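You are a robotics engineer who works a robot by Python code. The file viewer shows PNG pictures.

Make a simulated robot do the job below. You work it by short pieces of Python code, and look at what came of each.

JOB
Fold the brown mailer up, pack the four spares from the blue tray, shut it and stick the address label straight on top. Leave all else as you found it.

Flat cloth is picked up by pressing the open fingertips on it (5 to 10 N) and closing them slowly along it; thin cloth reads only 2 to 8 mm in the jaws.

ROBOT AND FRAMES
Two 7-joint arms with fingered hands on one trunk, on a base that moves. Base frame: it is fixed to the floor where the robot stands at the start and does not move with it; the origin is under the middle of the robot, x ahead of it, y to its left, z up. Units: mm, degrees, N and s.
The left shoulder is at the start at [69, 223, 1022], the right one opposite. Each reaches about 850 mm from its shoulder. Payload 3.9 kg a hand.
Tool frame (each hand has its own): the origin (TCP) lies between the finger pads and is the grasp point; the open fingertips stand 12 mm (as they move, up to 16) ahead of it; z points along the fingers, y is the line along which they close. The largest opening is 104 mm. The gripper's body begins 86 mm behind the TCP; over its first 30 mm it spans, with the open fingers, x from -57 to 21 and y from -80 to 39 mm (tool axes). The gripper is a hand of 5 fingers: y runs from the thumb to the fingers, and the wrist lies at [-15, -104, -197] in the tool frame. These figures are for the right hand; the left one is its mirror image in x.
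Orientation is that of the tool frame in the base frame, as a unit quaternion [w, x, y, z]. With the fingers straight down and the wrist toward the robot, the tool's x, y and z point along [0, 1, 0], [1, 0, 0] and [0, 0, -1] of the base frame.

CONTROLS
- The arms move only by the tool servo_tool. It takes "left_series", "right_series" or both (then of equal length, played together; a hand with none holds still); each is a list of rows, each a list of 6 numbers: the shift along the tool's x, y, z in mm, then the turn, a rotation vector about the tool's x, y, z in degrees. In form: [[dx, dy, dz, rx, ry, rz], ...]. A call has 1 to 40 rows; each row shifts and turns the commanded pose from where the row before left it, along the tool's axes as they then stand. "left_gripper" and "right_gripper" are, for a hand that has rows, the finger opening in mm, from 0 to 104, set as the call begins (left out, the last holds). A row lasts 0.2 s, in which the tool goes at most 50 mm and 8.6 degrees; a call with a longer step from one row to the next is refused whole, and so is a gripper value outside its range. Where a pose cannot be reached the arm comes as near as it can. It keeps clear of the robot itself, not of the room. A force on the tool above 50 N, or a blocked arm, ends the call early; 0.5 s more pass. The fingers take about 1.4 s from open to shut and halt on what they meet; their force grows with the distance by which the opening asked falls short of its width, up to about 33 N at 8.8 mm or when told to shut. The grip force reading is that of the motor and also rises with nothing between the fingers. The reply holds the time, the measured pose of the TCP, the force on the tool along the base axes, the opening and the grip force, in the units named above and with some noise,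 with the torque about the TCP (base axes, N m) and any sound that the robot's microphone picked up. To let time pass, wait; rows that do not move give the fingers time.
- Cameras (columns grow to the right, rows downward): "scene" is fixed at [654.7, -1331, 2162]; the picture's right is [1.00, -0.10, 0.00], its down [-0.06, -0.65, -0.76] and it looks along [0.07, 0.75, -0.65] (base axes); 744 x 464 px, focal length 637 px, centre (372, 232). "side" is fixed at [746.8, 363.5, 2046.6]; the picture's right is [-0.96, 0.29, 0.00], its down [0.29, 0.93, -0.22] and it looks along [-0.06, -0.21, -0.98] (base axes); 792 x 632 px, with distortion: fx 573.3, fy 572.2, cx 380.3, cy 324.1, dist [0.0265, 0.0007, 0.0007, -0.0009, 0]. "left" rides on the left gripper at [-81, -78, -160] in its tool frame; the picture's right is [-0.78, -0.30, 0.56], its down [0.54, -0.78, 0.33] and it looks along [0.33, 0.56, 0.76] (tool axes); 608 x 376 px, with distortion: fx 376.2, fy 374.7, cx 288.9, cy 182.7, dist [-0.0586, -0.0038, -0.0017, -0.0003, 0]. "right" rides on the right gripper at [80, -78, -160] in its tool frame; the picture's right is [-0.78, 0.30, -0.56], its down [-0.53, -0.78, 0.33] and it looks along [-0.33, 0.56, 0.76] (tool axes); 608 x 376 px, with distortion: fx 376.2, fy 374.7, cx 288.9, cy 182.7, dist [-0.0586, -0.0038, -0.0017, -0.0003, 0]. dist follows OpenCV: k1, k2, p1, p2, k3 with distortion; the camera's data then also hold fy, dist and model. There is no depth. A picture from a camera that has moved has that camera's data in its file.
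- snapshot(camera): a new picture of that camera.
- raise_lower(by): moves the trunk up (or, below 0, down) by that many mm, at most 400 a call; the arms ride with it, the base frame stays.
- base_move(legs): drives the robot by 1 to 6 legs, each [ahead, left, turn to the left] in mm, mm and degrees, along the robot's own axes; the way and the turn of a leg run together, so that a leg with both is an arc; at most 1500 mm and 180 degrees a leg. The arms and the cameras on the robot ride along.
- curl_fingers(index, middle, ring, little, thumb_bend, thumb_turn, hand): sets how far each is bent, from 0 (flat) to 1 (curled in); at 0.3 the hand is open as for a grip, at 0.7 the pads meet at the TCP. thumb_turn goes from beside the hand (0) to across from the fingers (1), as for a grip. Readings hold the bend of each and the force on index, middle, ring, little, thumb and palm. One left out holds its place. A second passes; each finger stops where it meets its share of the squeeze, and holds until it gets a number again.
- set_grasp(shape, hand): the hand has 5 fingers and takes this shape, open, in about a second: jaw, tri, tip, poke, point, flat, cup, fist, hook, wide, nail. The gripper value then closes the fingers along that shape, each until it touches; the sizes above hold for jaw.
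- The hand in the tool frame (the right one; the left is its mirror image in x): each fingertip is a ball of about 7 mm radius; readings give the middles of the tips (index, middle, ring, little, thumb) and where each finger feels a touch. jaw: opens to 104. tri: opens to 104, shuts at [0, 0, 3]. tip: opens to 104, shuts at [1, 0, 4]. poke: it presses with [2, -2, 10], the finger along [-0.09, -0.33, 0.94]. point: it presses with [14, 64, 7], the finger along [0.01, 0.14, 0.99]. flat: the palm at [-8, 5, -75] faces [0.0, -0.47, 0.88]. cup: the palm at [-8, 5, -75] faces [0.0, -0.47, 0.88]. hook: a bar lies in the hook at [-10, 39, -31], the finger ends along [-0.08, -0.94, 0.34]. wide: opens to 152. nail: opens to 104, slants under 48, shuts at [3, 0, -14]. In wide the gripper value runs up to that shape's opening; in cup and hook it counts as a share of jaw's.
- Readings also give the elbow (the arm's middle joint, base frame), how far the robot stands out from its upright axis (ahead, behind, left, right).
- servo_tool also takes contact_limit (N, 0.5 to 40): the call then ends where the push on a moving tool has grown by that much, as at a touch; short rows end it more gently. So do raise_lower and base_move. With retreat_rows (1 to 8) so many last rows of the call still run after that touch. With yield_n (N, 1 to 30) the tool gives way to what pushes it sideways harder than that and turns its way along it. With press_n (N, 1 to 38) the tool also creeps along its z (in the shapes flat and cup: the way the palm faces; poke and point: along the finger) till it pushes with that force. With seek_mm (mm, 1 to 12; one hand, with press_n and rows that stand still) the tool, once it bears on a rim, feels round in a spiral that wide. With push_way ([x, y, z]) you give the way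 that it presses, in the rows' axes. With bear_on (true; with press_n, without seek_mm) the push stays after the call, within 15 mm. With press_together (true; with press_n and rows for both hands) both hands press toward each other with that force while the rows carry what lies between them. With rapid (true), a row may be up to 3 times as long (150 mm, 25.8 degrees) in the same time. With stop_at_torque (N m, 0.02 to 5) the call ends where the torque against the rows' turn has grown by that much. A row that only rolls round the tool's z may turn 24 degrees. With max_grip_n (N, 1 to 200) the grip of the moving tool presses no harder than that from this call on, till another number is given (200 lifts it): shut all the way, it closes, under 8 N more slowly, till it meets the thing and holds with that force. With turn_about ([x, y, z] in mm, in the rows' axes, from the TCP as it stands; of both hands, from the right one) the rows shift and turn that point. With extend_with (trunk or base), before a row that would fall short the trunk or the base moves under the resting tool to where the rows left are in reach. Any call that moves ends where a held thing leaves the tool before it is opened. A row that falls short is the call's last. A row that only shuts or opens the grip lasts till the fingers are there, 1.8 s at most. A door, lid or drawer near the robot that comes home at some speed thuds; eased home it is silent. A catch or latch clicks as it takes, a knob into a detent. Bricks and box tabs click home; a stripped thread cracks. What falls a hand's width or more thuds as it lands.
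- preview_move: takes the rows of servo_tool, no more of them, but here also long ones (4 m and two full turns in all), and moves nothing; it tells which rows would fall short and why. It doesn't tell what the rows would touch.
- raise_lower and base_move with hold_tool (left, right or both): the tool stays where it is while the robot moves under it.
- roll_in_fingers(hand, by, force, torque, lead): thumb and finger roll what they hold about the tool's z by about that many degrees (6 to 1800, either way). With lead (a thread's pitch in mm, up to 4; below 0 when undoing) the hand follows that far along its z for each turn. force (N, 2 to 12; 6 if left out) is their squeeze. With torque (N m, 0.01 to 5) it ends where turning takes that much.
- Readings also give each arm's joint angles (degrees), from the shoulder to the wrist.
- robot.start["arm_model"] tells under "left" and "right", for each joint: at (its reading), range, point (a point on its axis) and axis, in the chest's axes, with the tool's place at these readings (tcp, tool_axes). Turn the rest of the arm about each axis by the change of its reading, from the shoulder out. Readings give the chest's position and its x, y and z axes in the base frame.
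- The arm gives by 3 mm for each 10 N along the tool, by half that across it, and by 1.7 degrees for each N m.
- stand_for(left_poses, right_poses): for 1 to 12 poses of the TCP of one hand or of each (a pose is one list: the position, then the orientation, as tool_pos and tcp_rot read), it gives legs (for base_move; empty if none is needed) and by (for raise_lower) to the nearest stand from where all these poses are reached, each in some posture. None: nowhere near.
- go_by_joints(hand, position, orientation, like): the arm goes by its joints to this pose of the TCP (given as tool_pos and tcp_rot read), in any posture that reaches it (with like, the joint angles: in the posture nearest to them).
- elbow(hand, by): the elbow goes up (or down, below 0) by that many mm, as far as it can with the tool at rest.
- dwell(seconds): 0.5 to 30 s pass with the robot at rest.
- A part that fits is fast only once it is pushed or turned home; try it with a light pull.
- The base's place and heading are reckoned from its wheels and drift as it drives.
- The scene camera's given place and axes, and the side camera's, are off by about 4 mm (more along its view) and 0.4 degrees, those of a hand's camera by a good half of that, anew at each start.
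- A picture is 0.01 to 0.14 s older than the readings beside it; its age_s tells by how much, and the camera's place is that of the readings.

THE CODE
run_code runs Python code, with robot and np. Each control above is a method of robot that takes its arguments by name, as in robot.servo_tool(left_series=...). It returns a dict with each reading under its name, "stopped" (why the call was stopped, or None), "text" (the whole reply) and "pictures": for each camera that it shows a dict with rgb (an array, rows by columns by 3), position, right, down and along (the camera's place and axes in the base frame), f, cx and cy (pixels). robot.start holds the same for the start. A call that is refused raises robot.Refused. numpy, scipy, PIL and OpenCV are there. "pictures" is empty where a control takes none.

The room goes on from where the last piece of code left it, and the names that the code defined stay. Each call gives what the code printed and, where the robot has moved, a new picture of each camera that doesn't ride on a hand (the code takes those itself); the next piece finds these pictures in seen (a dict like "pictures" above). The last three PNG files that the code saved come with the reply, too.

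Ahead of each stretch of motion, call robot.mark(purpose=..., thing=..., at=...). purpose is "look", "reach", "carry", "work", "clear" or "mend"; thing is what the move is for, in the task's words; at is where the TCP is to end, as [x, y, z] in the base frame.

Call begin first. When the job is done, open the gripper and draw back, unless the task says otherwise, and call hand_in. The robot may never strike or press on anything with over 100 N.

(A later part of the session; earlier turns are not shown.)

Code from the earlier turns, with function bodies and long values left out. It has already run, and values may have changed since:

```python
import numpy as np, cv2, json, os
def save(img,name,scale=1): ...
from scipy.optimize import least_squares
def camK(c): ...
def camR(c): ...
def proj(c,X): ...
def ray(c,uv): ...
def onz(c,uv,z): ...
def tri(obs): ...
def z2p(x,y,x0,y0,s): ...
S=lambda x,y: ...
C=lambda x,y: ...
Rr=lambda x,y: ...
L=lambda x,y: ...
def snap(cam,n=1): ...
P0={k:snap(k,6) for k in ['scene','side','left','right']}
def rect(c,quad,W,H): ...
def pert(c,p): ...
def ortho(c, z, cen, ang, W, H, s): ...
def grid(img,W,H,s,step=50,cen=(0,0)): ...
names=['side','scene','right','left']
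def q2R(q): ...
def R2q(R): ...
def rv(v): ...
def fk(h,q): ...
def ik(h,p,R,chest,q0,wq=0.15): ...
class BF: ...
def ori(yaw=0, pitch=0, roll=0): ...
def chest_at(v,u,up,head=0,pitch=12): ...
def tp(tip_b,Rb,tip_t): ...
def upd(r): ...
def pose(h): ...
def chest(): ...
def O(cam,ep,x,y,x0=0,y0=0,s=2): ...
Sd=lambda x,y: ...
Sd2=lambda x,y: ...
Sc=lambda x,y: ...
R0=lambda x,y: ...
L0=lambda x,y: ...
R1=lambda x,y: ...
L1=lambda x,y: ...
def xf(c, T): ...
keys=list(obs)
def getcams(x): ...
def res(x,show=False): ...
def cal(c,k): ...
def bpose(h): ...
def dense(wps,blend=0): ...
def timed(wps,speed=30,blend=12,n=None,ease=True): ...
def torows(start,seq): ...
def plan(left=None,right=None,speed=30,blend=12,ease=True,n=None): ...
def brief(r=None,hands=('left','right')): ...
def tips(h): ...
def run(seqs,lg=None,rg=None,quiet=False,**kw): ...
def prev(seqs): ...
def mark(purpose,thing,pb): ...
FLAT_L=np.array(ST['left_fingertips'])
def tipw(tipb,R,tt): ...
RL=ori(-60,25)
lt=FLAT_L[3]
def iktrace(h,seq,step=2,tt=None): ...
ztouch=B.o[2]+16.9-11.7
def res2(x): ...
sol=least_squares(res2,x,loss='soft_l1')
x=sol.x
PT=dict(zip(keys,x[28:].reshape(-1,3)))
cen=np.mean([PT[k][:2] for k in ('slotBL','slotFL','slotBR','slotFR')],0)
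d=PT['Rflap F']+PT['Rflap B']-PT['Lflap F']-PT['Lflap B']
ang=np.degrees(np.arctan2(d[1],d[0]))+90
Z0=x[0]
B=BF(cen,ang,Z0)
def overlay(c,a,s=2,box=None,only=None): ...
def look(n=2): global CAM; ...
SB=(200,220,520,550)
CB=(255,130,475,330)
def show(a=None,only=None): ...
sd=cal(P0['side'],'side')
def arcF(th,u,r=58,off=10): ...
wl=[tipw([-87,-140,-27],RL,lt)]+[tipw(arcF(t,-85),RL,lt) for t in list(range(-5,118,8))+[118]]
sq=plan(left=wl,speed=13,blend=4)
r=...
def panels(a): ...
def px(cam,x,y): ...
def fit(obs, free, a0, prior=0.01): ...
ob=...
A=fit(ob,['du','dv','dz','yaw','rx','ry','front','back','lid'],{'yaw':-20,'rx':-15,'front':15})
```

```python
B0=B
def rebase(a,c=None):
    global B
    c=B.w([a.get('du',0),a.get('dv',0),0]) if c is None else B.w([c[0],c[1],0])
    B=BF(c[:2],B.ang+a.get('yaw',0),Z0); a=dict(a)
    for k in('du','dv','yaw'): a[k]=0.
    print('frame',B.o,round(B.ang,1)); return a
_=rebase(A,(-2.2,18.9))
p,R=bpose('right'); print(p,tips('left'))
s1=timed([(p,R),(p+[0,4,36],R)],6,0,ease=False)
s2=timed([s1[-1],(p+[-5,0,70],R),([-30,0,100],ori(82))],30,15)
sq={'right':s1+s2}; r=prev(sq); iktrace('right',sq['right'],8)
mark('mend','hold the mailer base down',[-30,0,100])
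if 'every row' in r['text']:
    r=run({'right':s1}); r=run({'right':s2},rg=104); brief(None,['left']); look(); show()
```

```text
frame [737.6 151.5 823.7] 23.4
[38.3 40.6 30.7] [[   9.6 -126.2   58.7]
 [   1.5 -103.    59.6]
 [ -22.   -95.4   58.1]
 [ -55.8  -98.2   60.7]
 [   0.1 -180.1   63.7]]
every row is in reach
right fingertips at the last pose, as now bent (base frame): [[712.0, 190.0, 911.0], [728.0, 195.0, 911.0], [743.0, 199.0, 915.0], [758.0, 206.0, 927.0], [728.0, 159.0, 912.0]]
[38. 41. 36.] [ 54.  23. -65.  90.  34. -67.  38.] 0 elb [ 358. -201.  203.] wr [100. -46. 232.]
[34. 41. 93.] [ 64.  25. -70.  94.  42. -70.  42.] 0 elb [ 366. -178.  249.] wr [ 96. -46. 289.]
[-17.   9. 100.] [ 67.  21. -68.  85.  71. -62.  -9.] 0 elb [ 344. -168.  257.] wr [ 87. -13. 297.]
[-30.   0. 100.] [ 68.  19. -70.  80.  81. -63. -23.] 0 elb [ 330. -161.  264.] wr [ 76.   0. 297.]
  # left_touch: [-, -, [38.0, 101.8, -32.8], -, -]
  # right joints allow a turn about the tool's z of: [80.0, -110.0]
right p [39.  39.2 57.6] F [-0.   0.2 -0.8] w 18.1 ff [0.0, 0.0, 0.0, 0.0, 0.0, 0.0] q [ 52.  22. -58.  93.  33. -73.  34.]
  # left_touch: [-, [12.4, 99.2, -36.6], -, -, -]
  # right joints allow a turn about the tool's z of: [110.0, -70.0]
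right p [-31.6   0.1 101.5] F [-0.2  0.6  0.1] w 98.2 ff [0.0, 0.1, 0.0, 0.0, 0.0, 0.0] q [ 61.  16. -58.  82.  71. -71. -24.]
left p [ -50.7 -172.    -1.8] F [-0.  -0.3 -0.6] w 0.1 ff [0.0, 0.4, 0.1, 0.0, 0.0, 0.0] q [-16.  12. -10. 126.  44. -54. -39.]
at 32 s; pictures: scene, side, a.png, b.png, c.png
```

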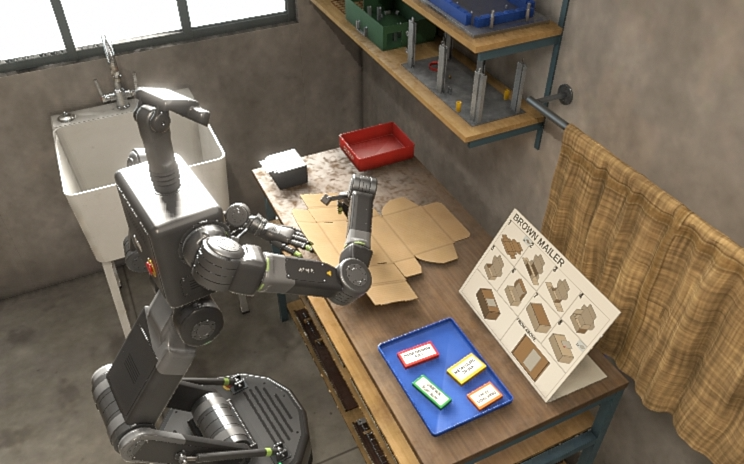

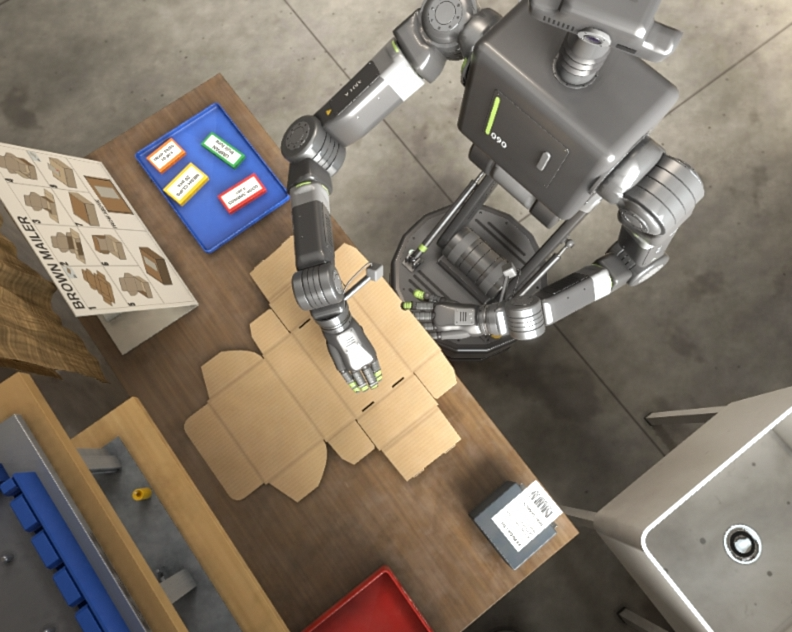

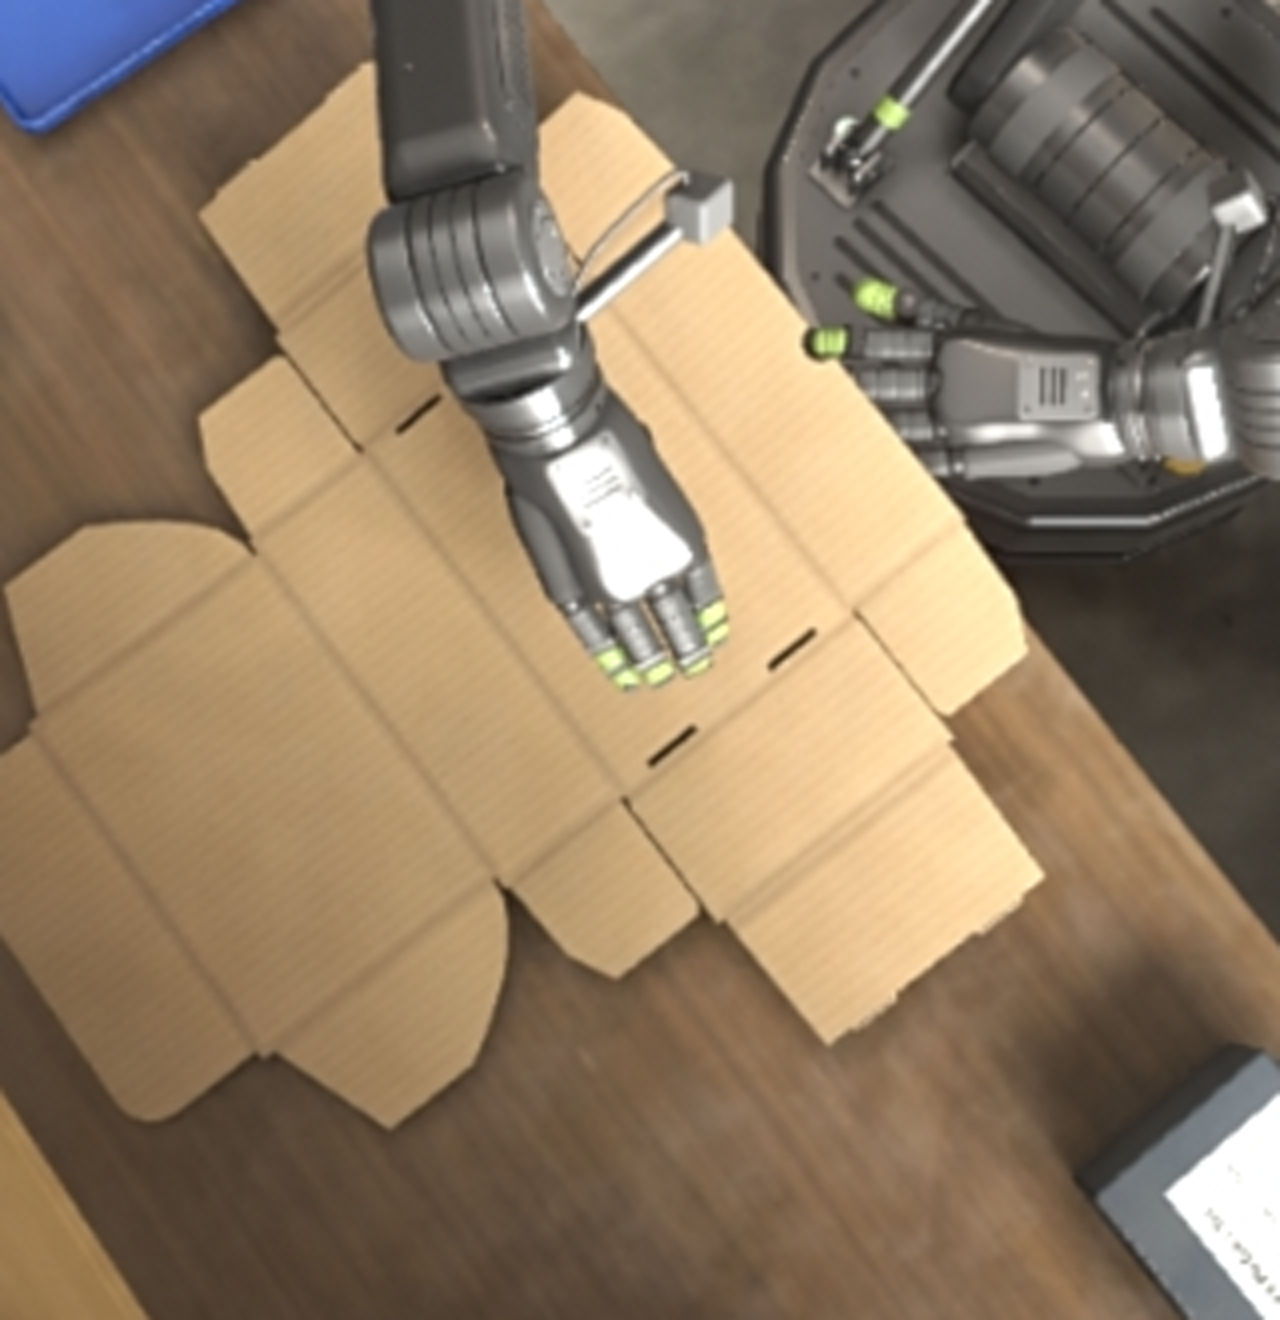

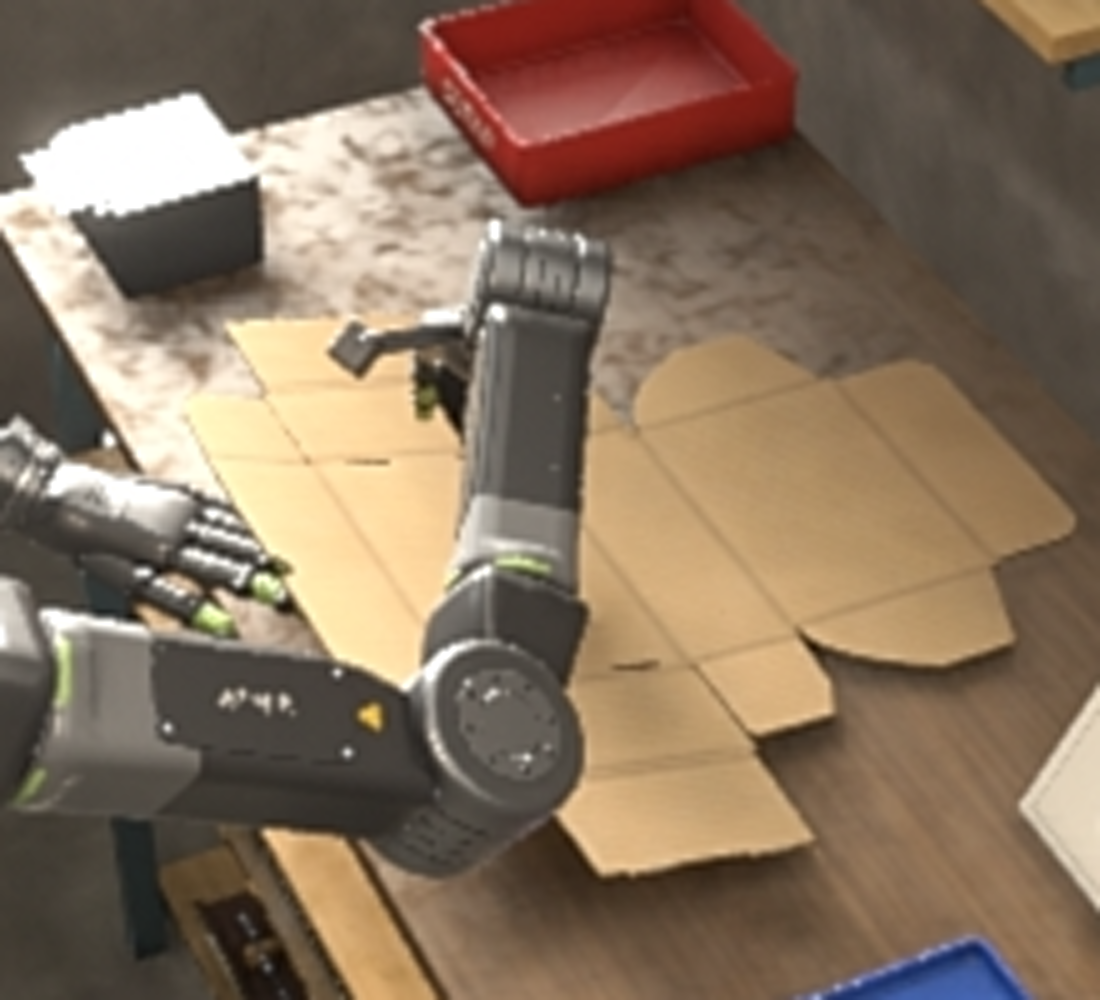

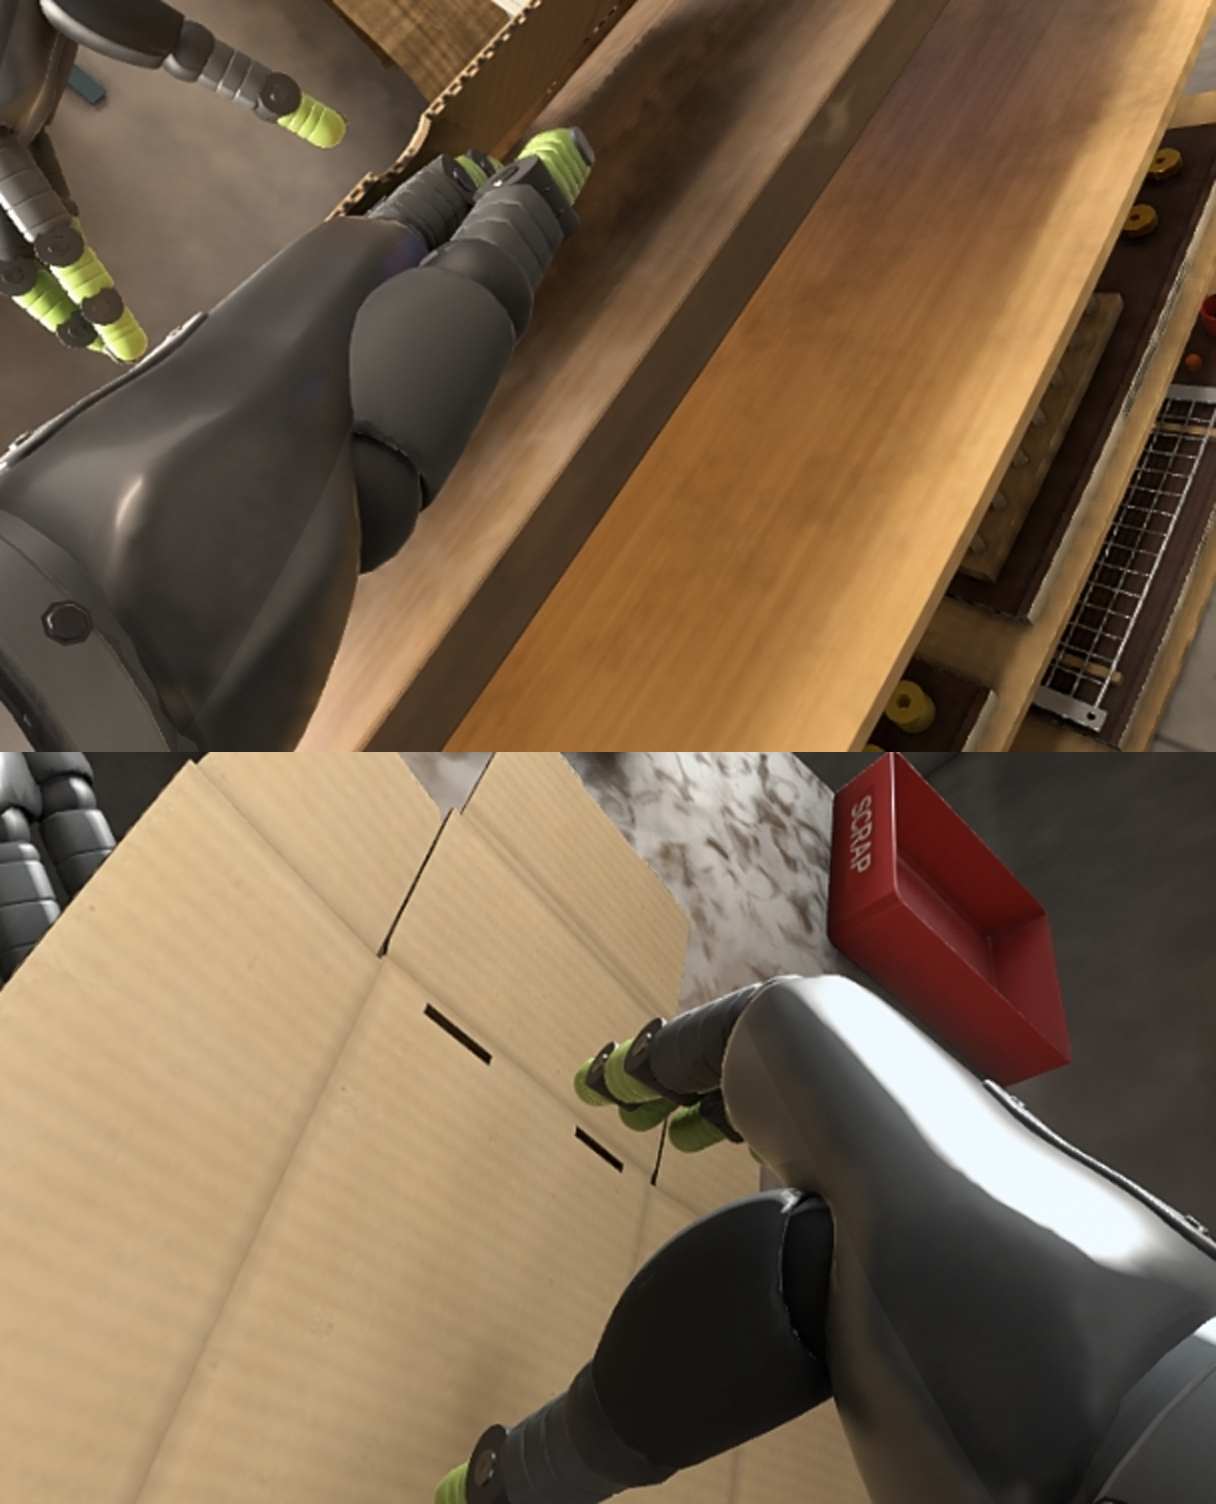

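```python
ob=[('side','base',0,856,613),('side','base',3,624,799),('side','base',2,362,450),('side','inL',1,1044,876),('side','inL',2,829,1044),('side','inR',2,198,215),
('side','wingL',5,391,1131),('side','wingR',5,4,590),('side','front',3,965,521),('side','back',3,508,888),('side','lid',3,260,1057),('side','lid',2,32,723),('side','frontL',2,1027,651),('side','frontR',2,578,92),
('scene','inL',1,226,323),('scene','inR',1,600,877),('scene','inR',2,812,842),('scene','base',2,695,664),('scene','wingR',5,1015,642),('scene','wingL',5,740,336),('scene','lid',2,997,563),('scene','lid',3,836,379),('scene','frontL',2,185,402),
('right','base',0,383,955),('right','base',3,653,1186),('right','front',3,192,760),('right','inL',2,690,920),('left','front',(2,3),480,55),('left','front',(2,3),345,200)]
A=fit(ob,['du','dv','dz','yaw','rx','ry','front','back','lid'],{'yaw':-2,'rx':-10,'front':5,'dz':30})
pn=panels(A); print(pn['front'],pn['base'],pn['lid'],pn['tuck'][3:5]); print(tips('left'),tips('right'))
```

```text
{'yaw': -2.3, 'rx': -14.7, 'front': 11.8, 'dz': 35.4, 'du': -0.9, 'dv': 6.9, 'ry': -0.2, 'back': 6.5, 'lid': 7.0}
res [1.  0.4 0.4 0.2 0.8 0.1 0.7 0.7 0.9 0.6 0.7 0.9 0.7 0.6 0.7 0.9 1.1 0.5 0.3 0.4 0.4 1.2 2.  0.7 3.6 1.8 0.5 0.1 0.6]
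[[-118.8  -62.5   54.4]
 [ 111.   -71.5   55.2]
 [ 108.2 -140.8   89.8]
 [-121.6 -131.8   89. ]] [[-121.3  -62.4   54.4]
 [ 113.5  -71.6   55.2]
 [ 119.5   76.2   16.4]
 [-115.3   85.4   15.6]] [[-101.8  161.7    4.6]
 [ 112.   153.3    5.3]
 [ 117.9  302.1    2.2]
 [ -95.9  310.5    1.5]] [[110.5 369.5   0.7]
 [ 98.7 374.9   0.6]]
[[  10.5 -124.6   61.8]
 [   2.1 -100.8   60.3]
 [ -20.9  -94.3   54.7]
 [ -54.4  -96.3   59.4]
 [   0.4 -177.9   64.4]] [[-88.8   2.2  98.9]
 [-88.7  19.4  98.1]
 [-86.6  36.7 101.6]
 [-82.1  51.  121. ]
 [ 26.9  -8.7  99.3]]
at 32 s; pictures: none, as the robot has not moved
```

```python
pl,Rl=bpose('left'); rt=FLAT_L[2]; RH=ori(82)
s0=timed([bpose('right'),([-25,13,50],RH)],20,0)
print(pl+Rl@rt)
sR=timed([s0[-1],([-25,13,9],RH)],n=10,blend=0,ease=False)
sL=timed([(pl,Rl),tipw([-21,-116,58],Rl,rt),tipw([-21,-121,31],Rl,rt)],n=10,blend=5,ease=False)
sq={'right':s0+sR,'left':[(pl,Rl)]*len(s0)+sL}
mark('mend','hold the mailer base down',[-25,13,11])
r=run(sq); print(tips('right'),tips('left'))
r=upd(robot.dwell(seconds=0.5)); brief(r); look(); show({'yaw':-2.3,'dv':7,'front':42,'back':6,'lid':2})
```

```text
[-21.3 -94.7  53.2]
  # left_touch: [-, [14.7, 109.1, -26.7], [37.0, 96.3, -28.5], [59.7, 76.4, -39.7], -]
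  # right_touch: [-, [-6.9, 62.6, 10.9], -, -, [3.3, -65.6, 6.6]]
  # left joints allow a turn about the tool's z of: [280.0, -30.0]
  # right joints allow a turn about the tool's z of: [140.0, -50.0]
right p [-23.7  12.7  16.2] F [ 2.9 -0.5 14.7] w 92.7 ff [0.1, 9.9, 0.0, 0.0, 4.9, 0.1] q [ 55.  14. -60.  71.  72. -63. -36.]
left p [ -50.1 -198.1  -25.1] F [-1.4  0.6 -4.2] w 0.1 ff [0.0, 2.2, 1.3, 1.6, 0.0, 0.1] q [-21.  14. -11. 125.  46. -49. -42.]
[[-83.4  14.6  14.6]
 [-79.9  31.9  13.1]
 [-79.1  48.7  16.6]
 [-74.5  63.2  35.9]
 [ 36.3   4.   14. ]] [[  11.3 -149.9   37.8]
 [   2.8 -125.    36.3]
 [ -21.5 -118.7   32.9]
 [ -54.5 -121.6   35.9]
 [   1.4 -203.2   40.9]]
  # left_mean force: [-1.84, -0.07, -5.66]
  # left_touch: [-, [14.9, 112.1, -30.7], [35.1, 92.1, -44.0], -, -]
  # right_mean force: [0.96, -4.28, 15.81]
  # right_touch: [-, [-7.3, 62.6, 11.1], -, -, [3.7, -64.9, 6.6]]
left p [ -50.  -197.9  -24.8] F [-1.  -1.2 -4.9] w 0.1 ff [0.0, 0.4, 4.4, 0.0, 0.1, 0.1] q [-21.  14. -11. 125.  46. -49. -42.]
right p [-22.6  11.9  16.3] F [ 4.9 -2.  15.7] w 92.6 ff [0.0, 9.2, 0.1, 0.0, 6.4, 0.1] q [ 55.  14. -60.  71.  72. -63. -35.]
at 36 s; pictures: scene, side, a.png, b.png, c.png
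```

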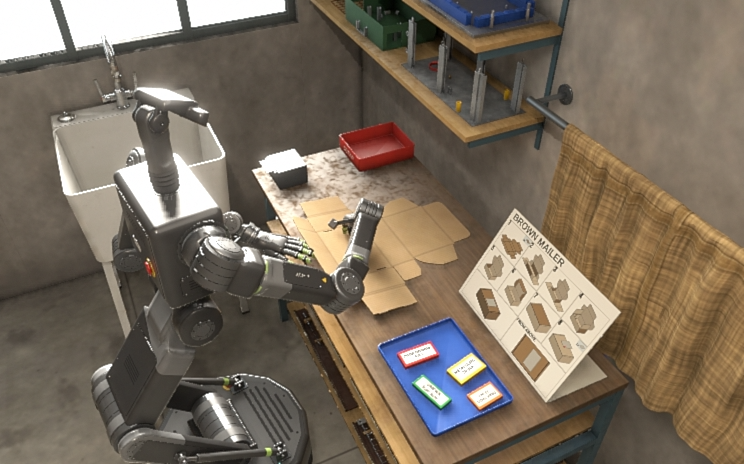

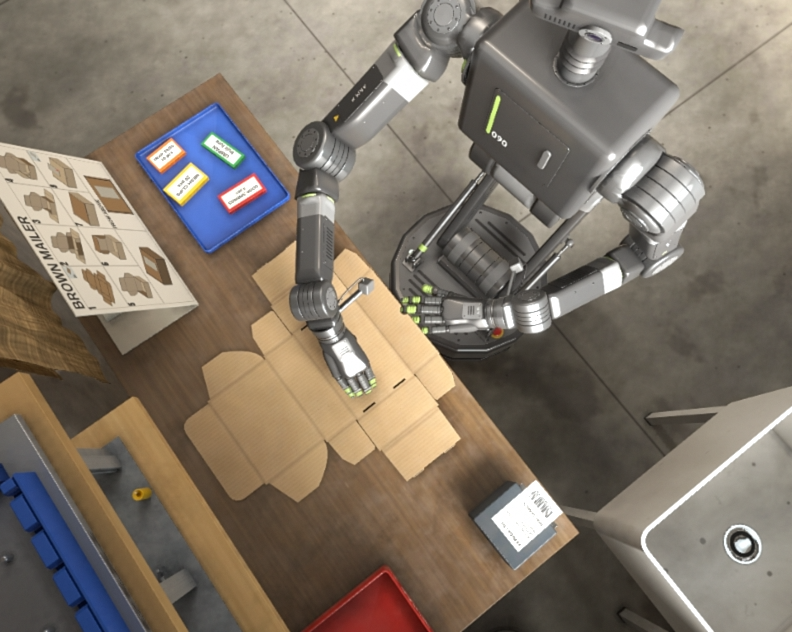

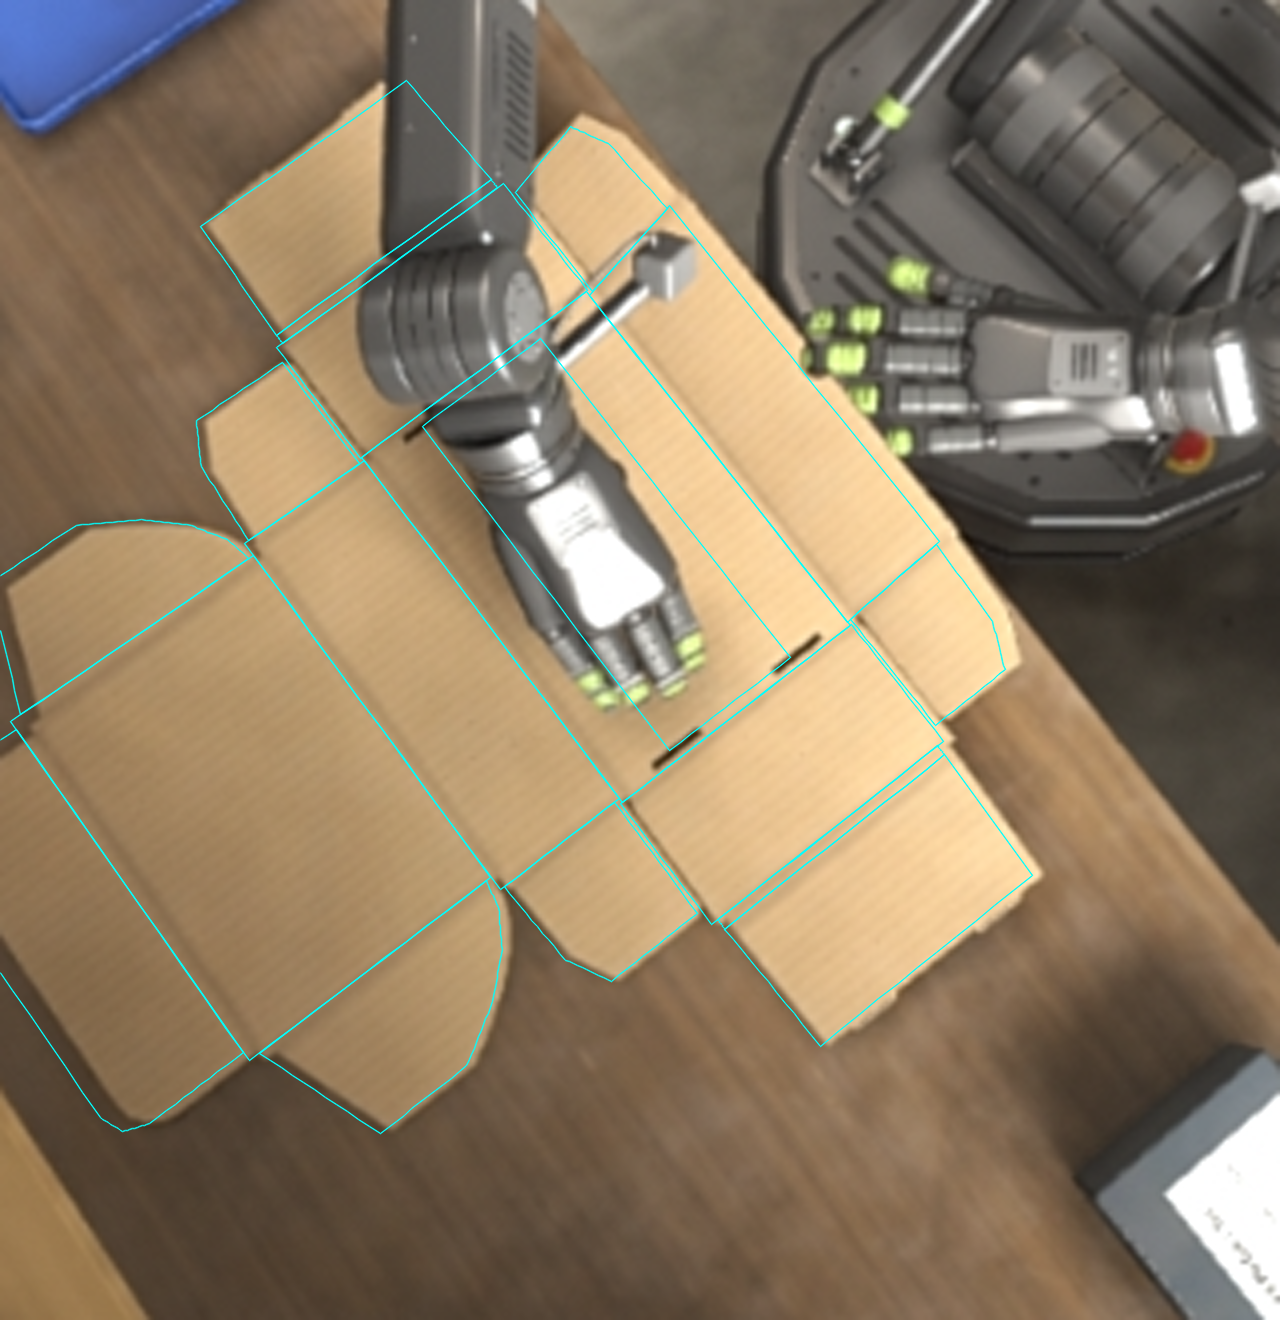

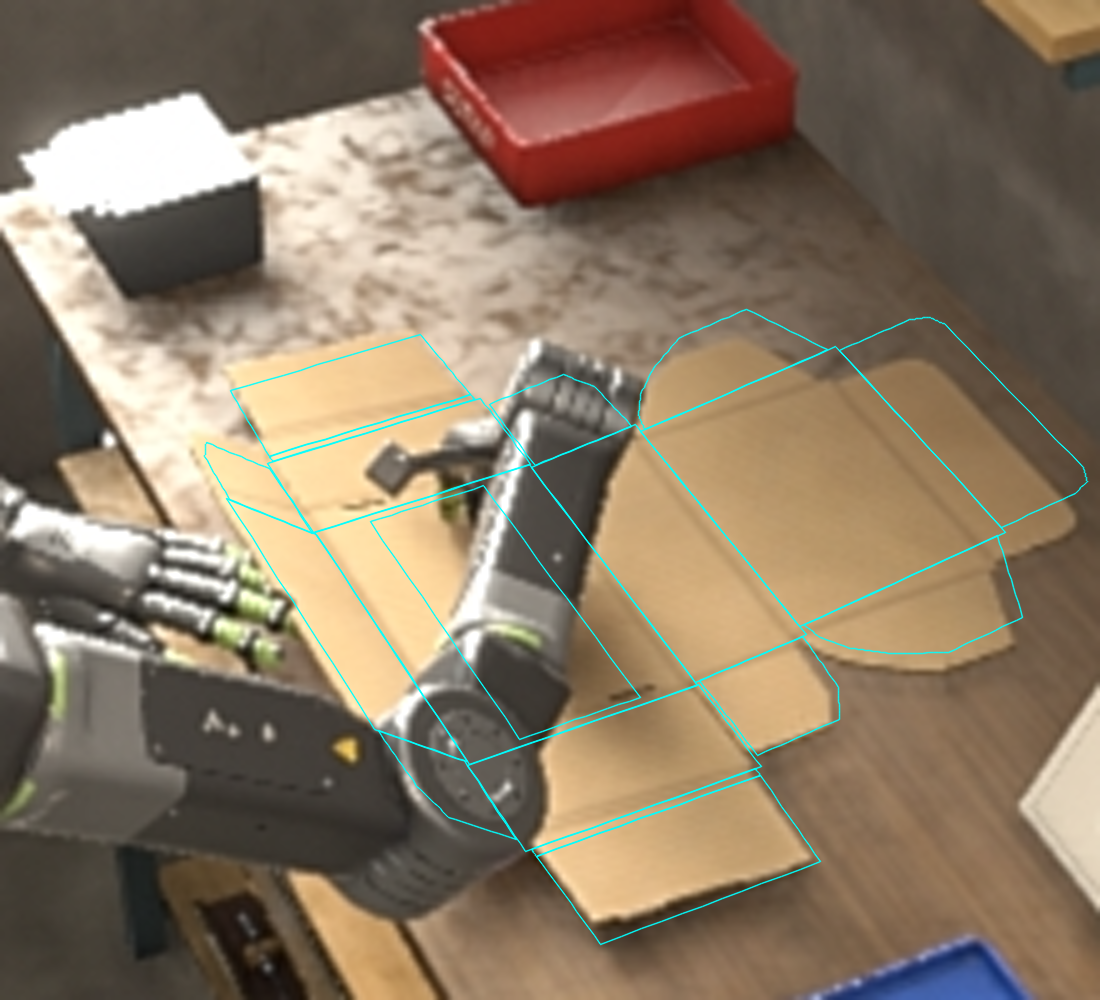

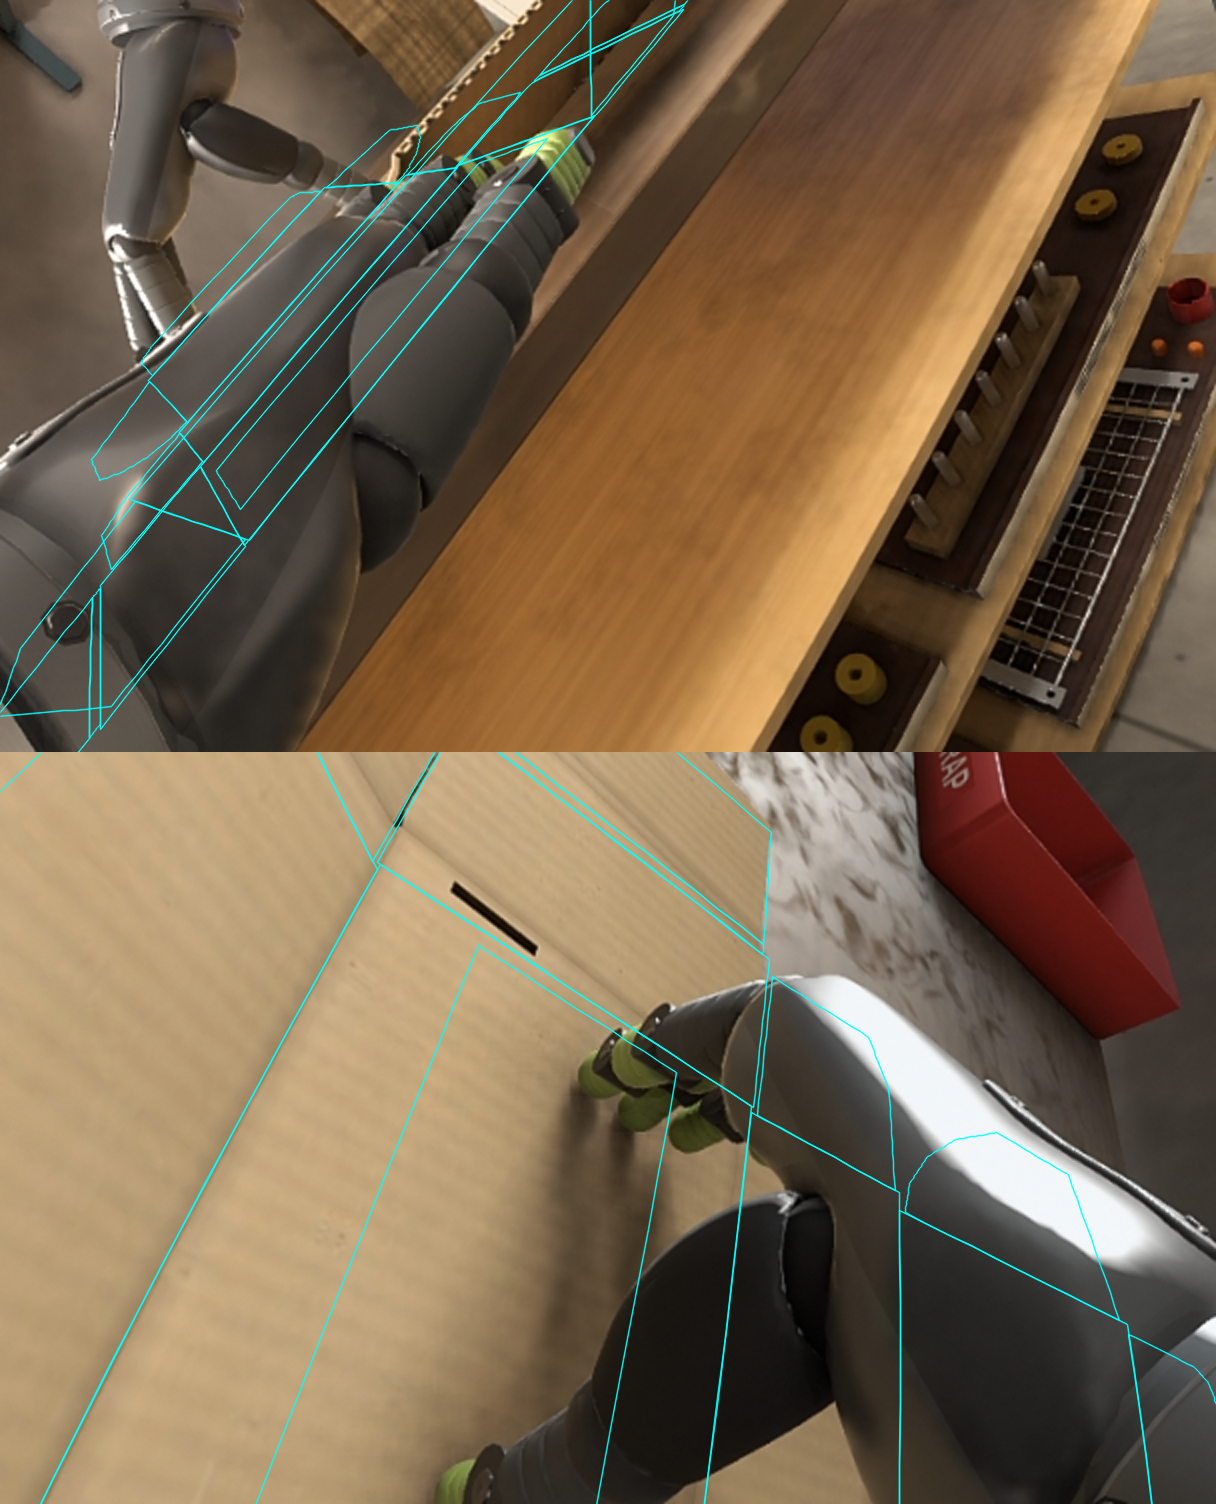

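```python
_=rebase({'yaw':-2.3,'du':-2,'dv':5})
mark('work','hold the mailer base down',[-22,7,11])
r=upd(robot.servo_tool(right_series=[[0,0,3,0,0,0]]*3+[[0]*6]*2)); brief(r); print(tips('right'))
pl,Rl=bpose('left')
wl=[tipw(arcF(t,-18,58,12),Rl,rt) for t in range(45,90,8)]
mark('work','fold the front wall up',wl[-1][0])
r=run(plan(left=wl,speed=9,blend=3)); r=upd(robot.dwell(seconds=0.5)); brief(r); print(tips('left'))
look(); show({'front':85})
```

```text
frame [741.4 155.3 823.7] 21.1
  # left_mean force: [-1.93, -0.28, -5.44]
  # left_touch: [-, -, [37.4, 103.1, -21.6], [57.9, 81.8, -35.6], -]
  # right_mean force: [0.07, -4.82, 18.54]
  # right_touch: [-, [-7.7, 62.7, 10.7], -, -, [3.3, -63.6, 7.7]]
  # right joints allow a turn about the tool's z of: [140.0, -50.0]
left p [ -39.9 -205.   -24.6] F [-0.4 -1.3 -6.3] w 0.1 ff [0.0, 0.0, 5.0, 0.2, 0.1, 0.0] q [-21.  14. -11. 125.  46. -49. -42.]
right p [-24.3   6.1  10.3] F [ 4.3 -1.8 18.6] w 92.5 ff [0.0, 14.2, 0.1, 0.1, 4.4, 0.1] q [ 54.  14. -60.  70.  72. -62. -37.]
[[-84.1   5.6   9.3]
 [-81.7  22.1   9. ]
 [-81.1  39.9  11.6]
 [-76.9  54.4  30.9]
 [ 33.3  -0.8   8.8]]
  # left_touch: [-, [14.7, 114.6, -18.4], [33.4, 99.8, -24.8], [57.8, 80.0, -33.6], -]
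  # right_touch: [-, [-9.0, 63.0, 11.1], -, -, [3.1, -63.6, 7.9]]
  # left joints allow a turn about the tool's z of: [280.0, -20.0]
left p [ -45.8 -174.2    7.6] F [-0.7 -3.5  3.1] w 0.1 ff [0.1, 0.5, 3.6, 2.2, 0.0, 0.0] q [-15.  13. -10. 126.  45. -54. -39.]
  # left_mean force: [-4.13, 0.19, 4.03]
  # left_touch: [-, [11.7, 110.7, -15.2], [31.8, 98.0, -21.0], -, -]
  # right_mean force: [1.91, -0.97, 16.69]
  # right_touch: [-, [-8.9, 62.5, 10.4], -, -, [1.9, -62.2, 8.1]]
left p [ -45.  -173.6   10. ] F [-2.2 -4.2  5.3] w 0.1 ff [0.1, 1.1, 5.6, 0.1, 0.1, 0.0] q [-15.  13. -10. 126.  46. -54. -39.]
right p [-24.3   7.7   7.7] F [ 1.3  2.6 15.3] w 92.3 ff [0.0, 12.2, 0.0, 0.0, 3.8, 0.0] q [ 54.  14. -60.  70.  72. -62. -37.]
[[  13.4 -125.2   75.5]
 [   3.4 -102.1   73.4]
 [ -16.7  -94.    78.2]
 [ -53.8  -97.9   78.9]
 [   5.7 -179.    76.6]]
at 41 s; pictures: scene, side, a.png, b.png, c.png
```

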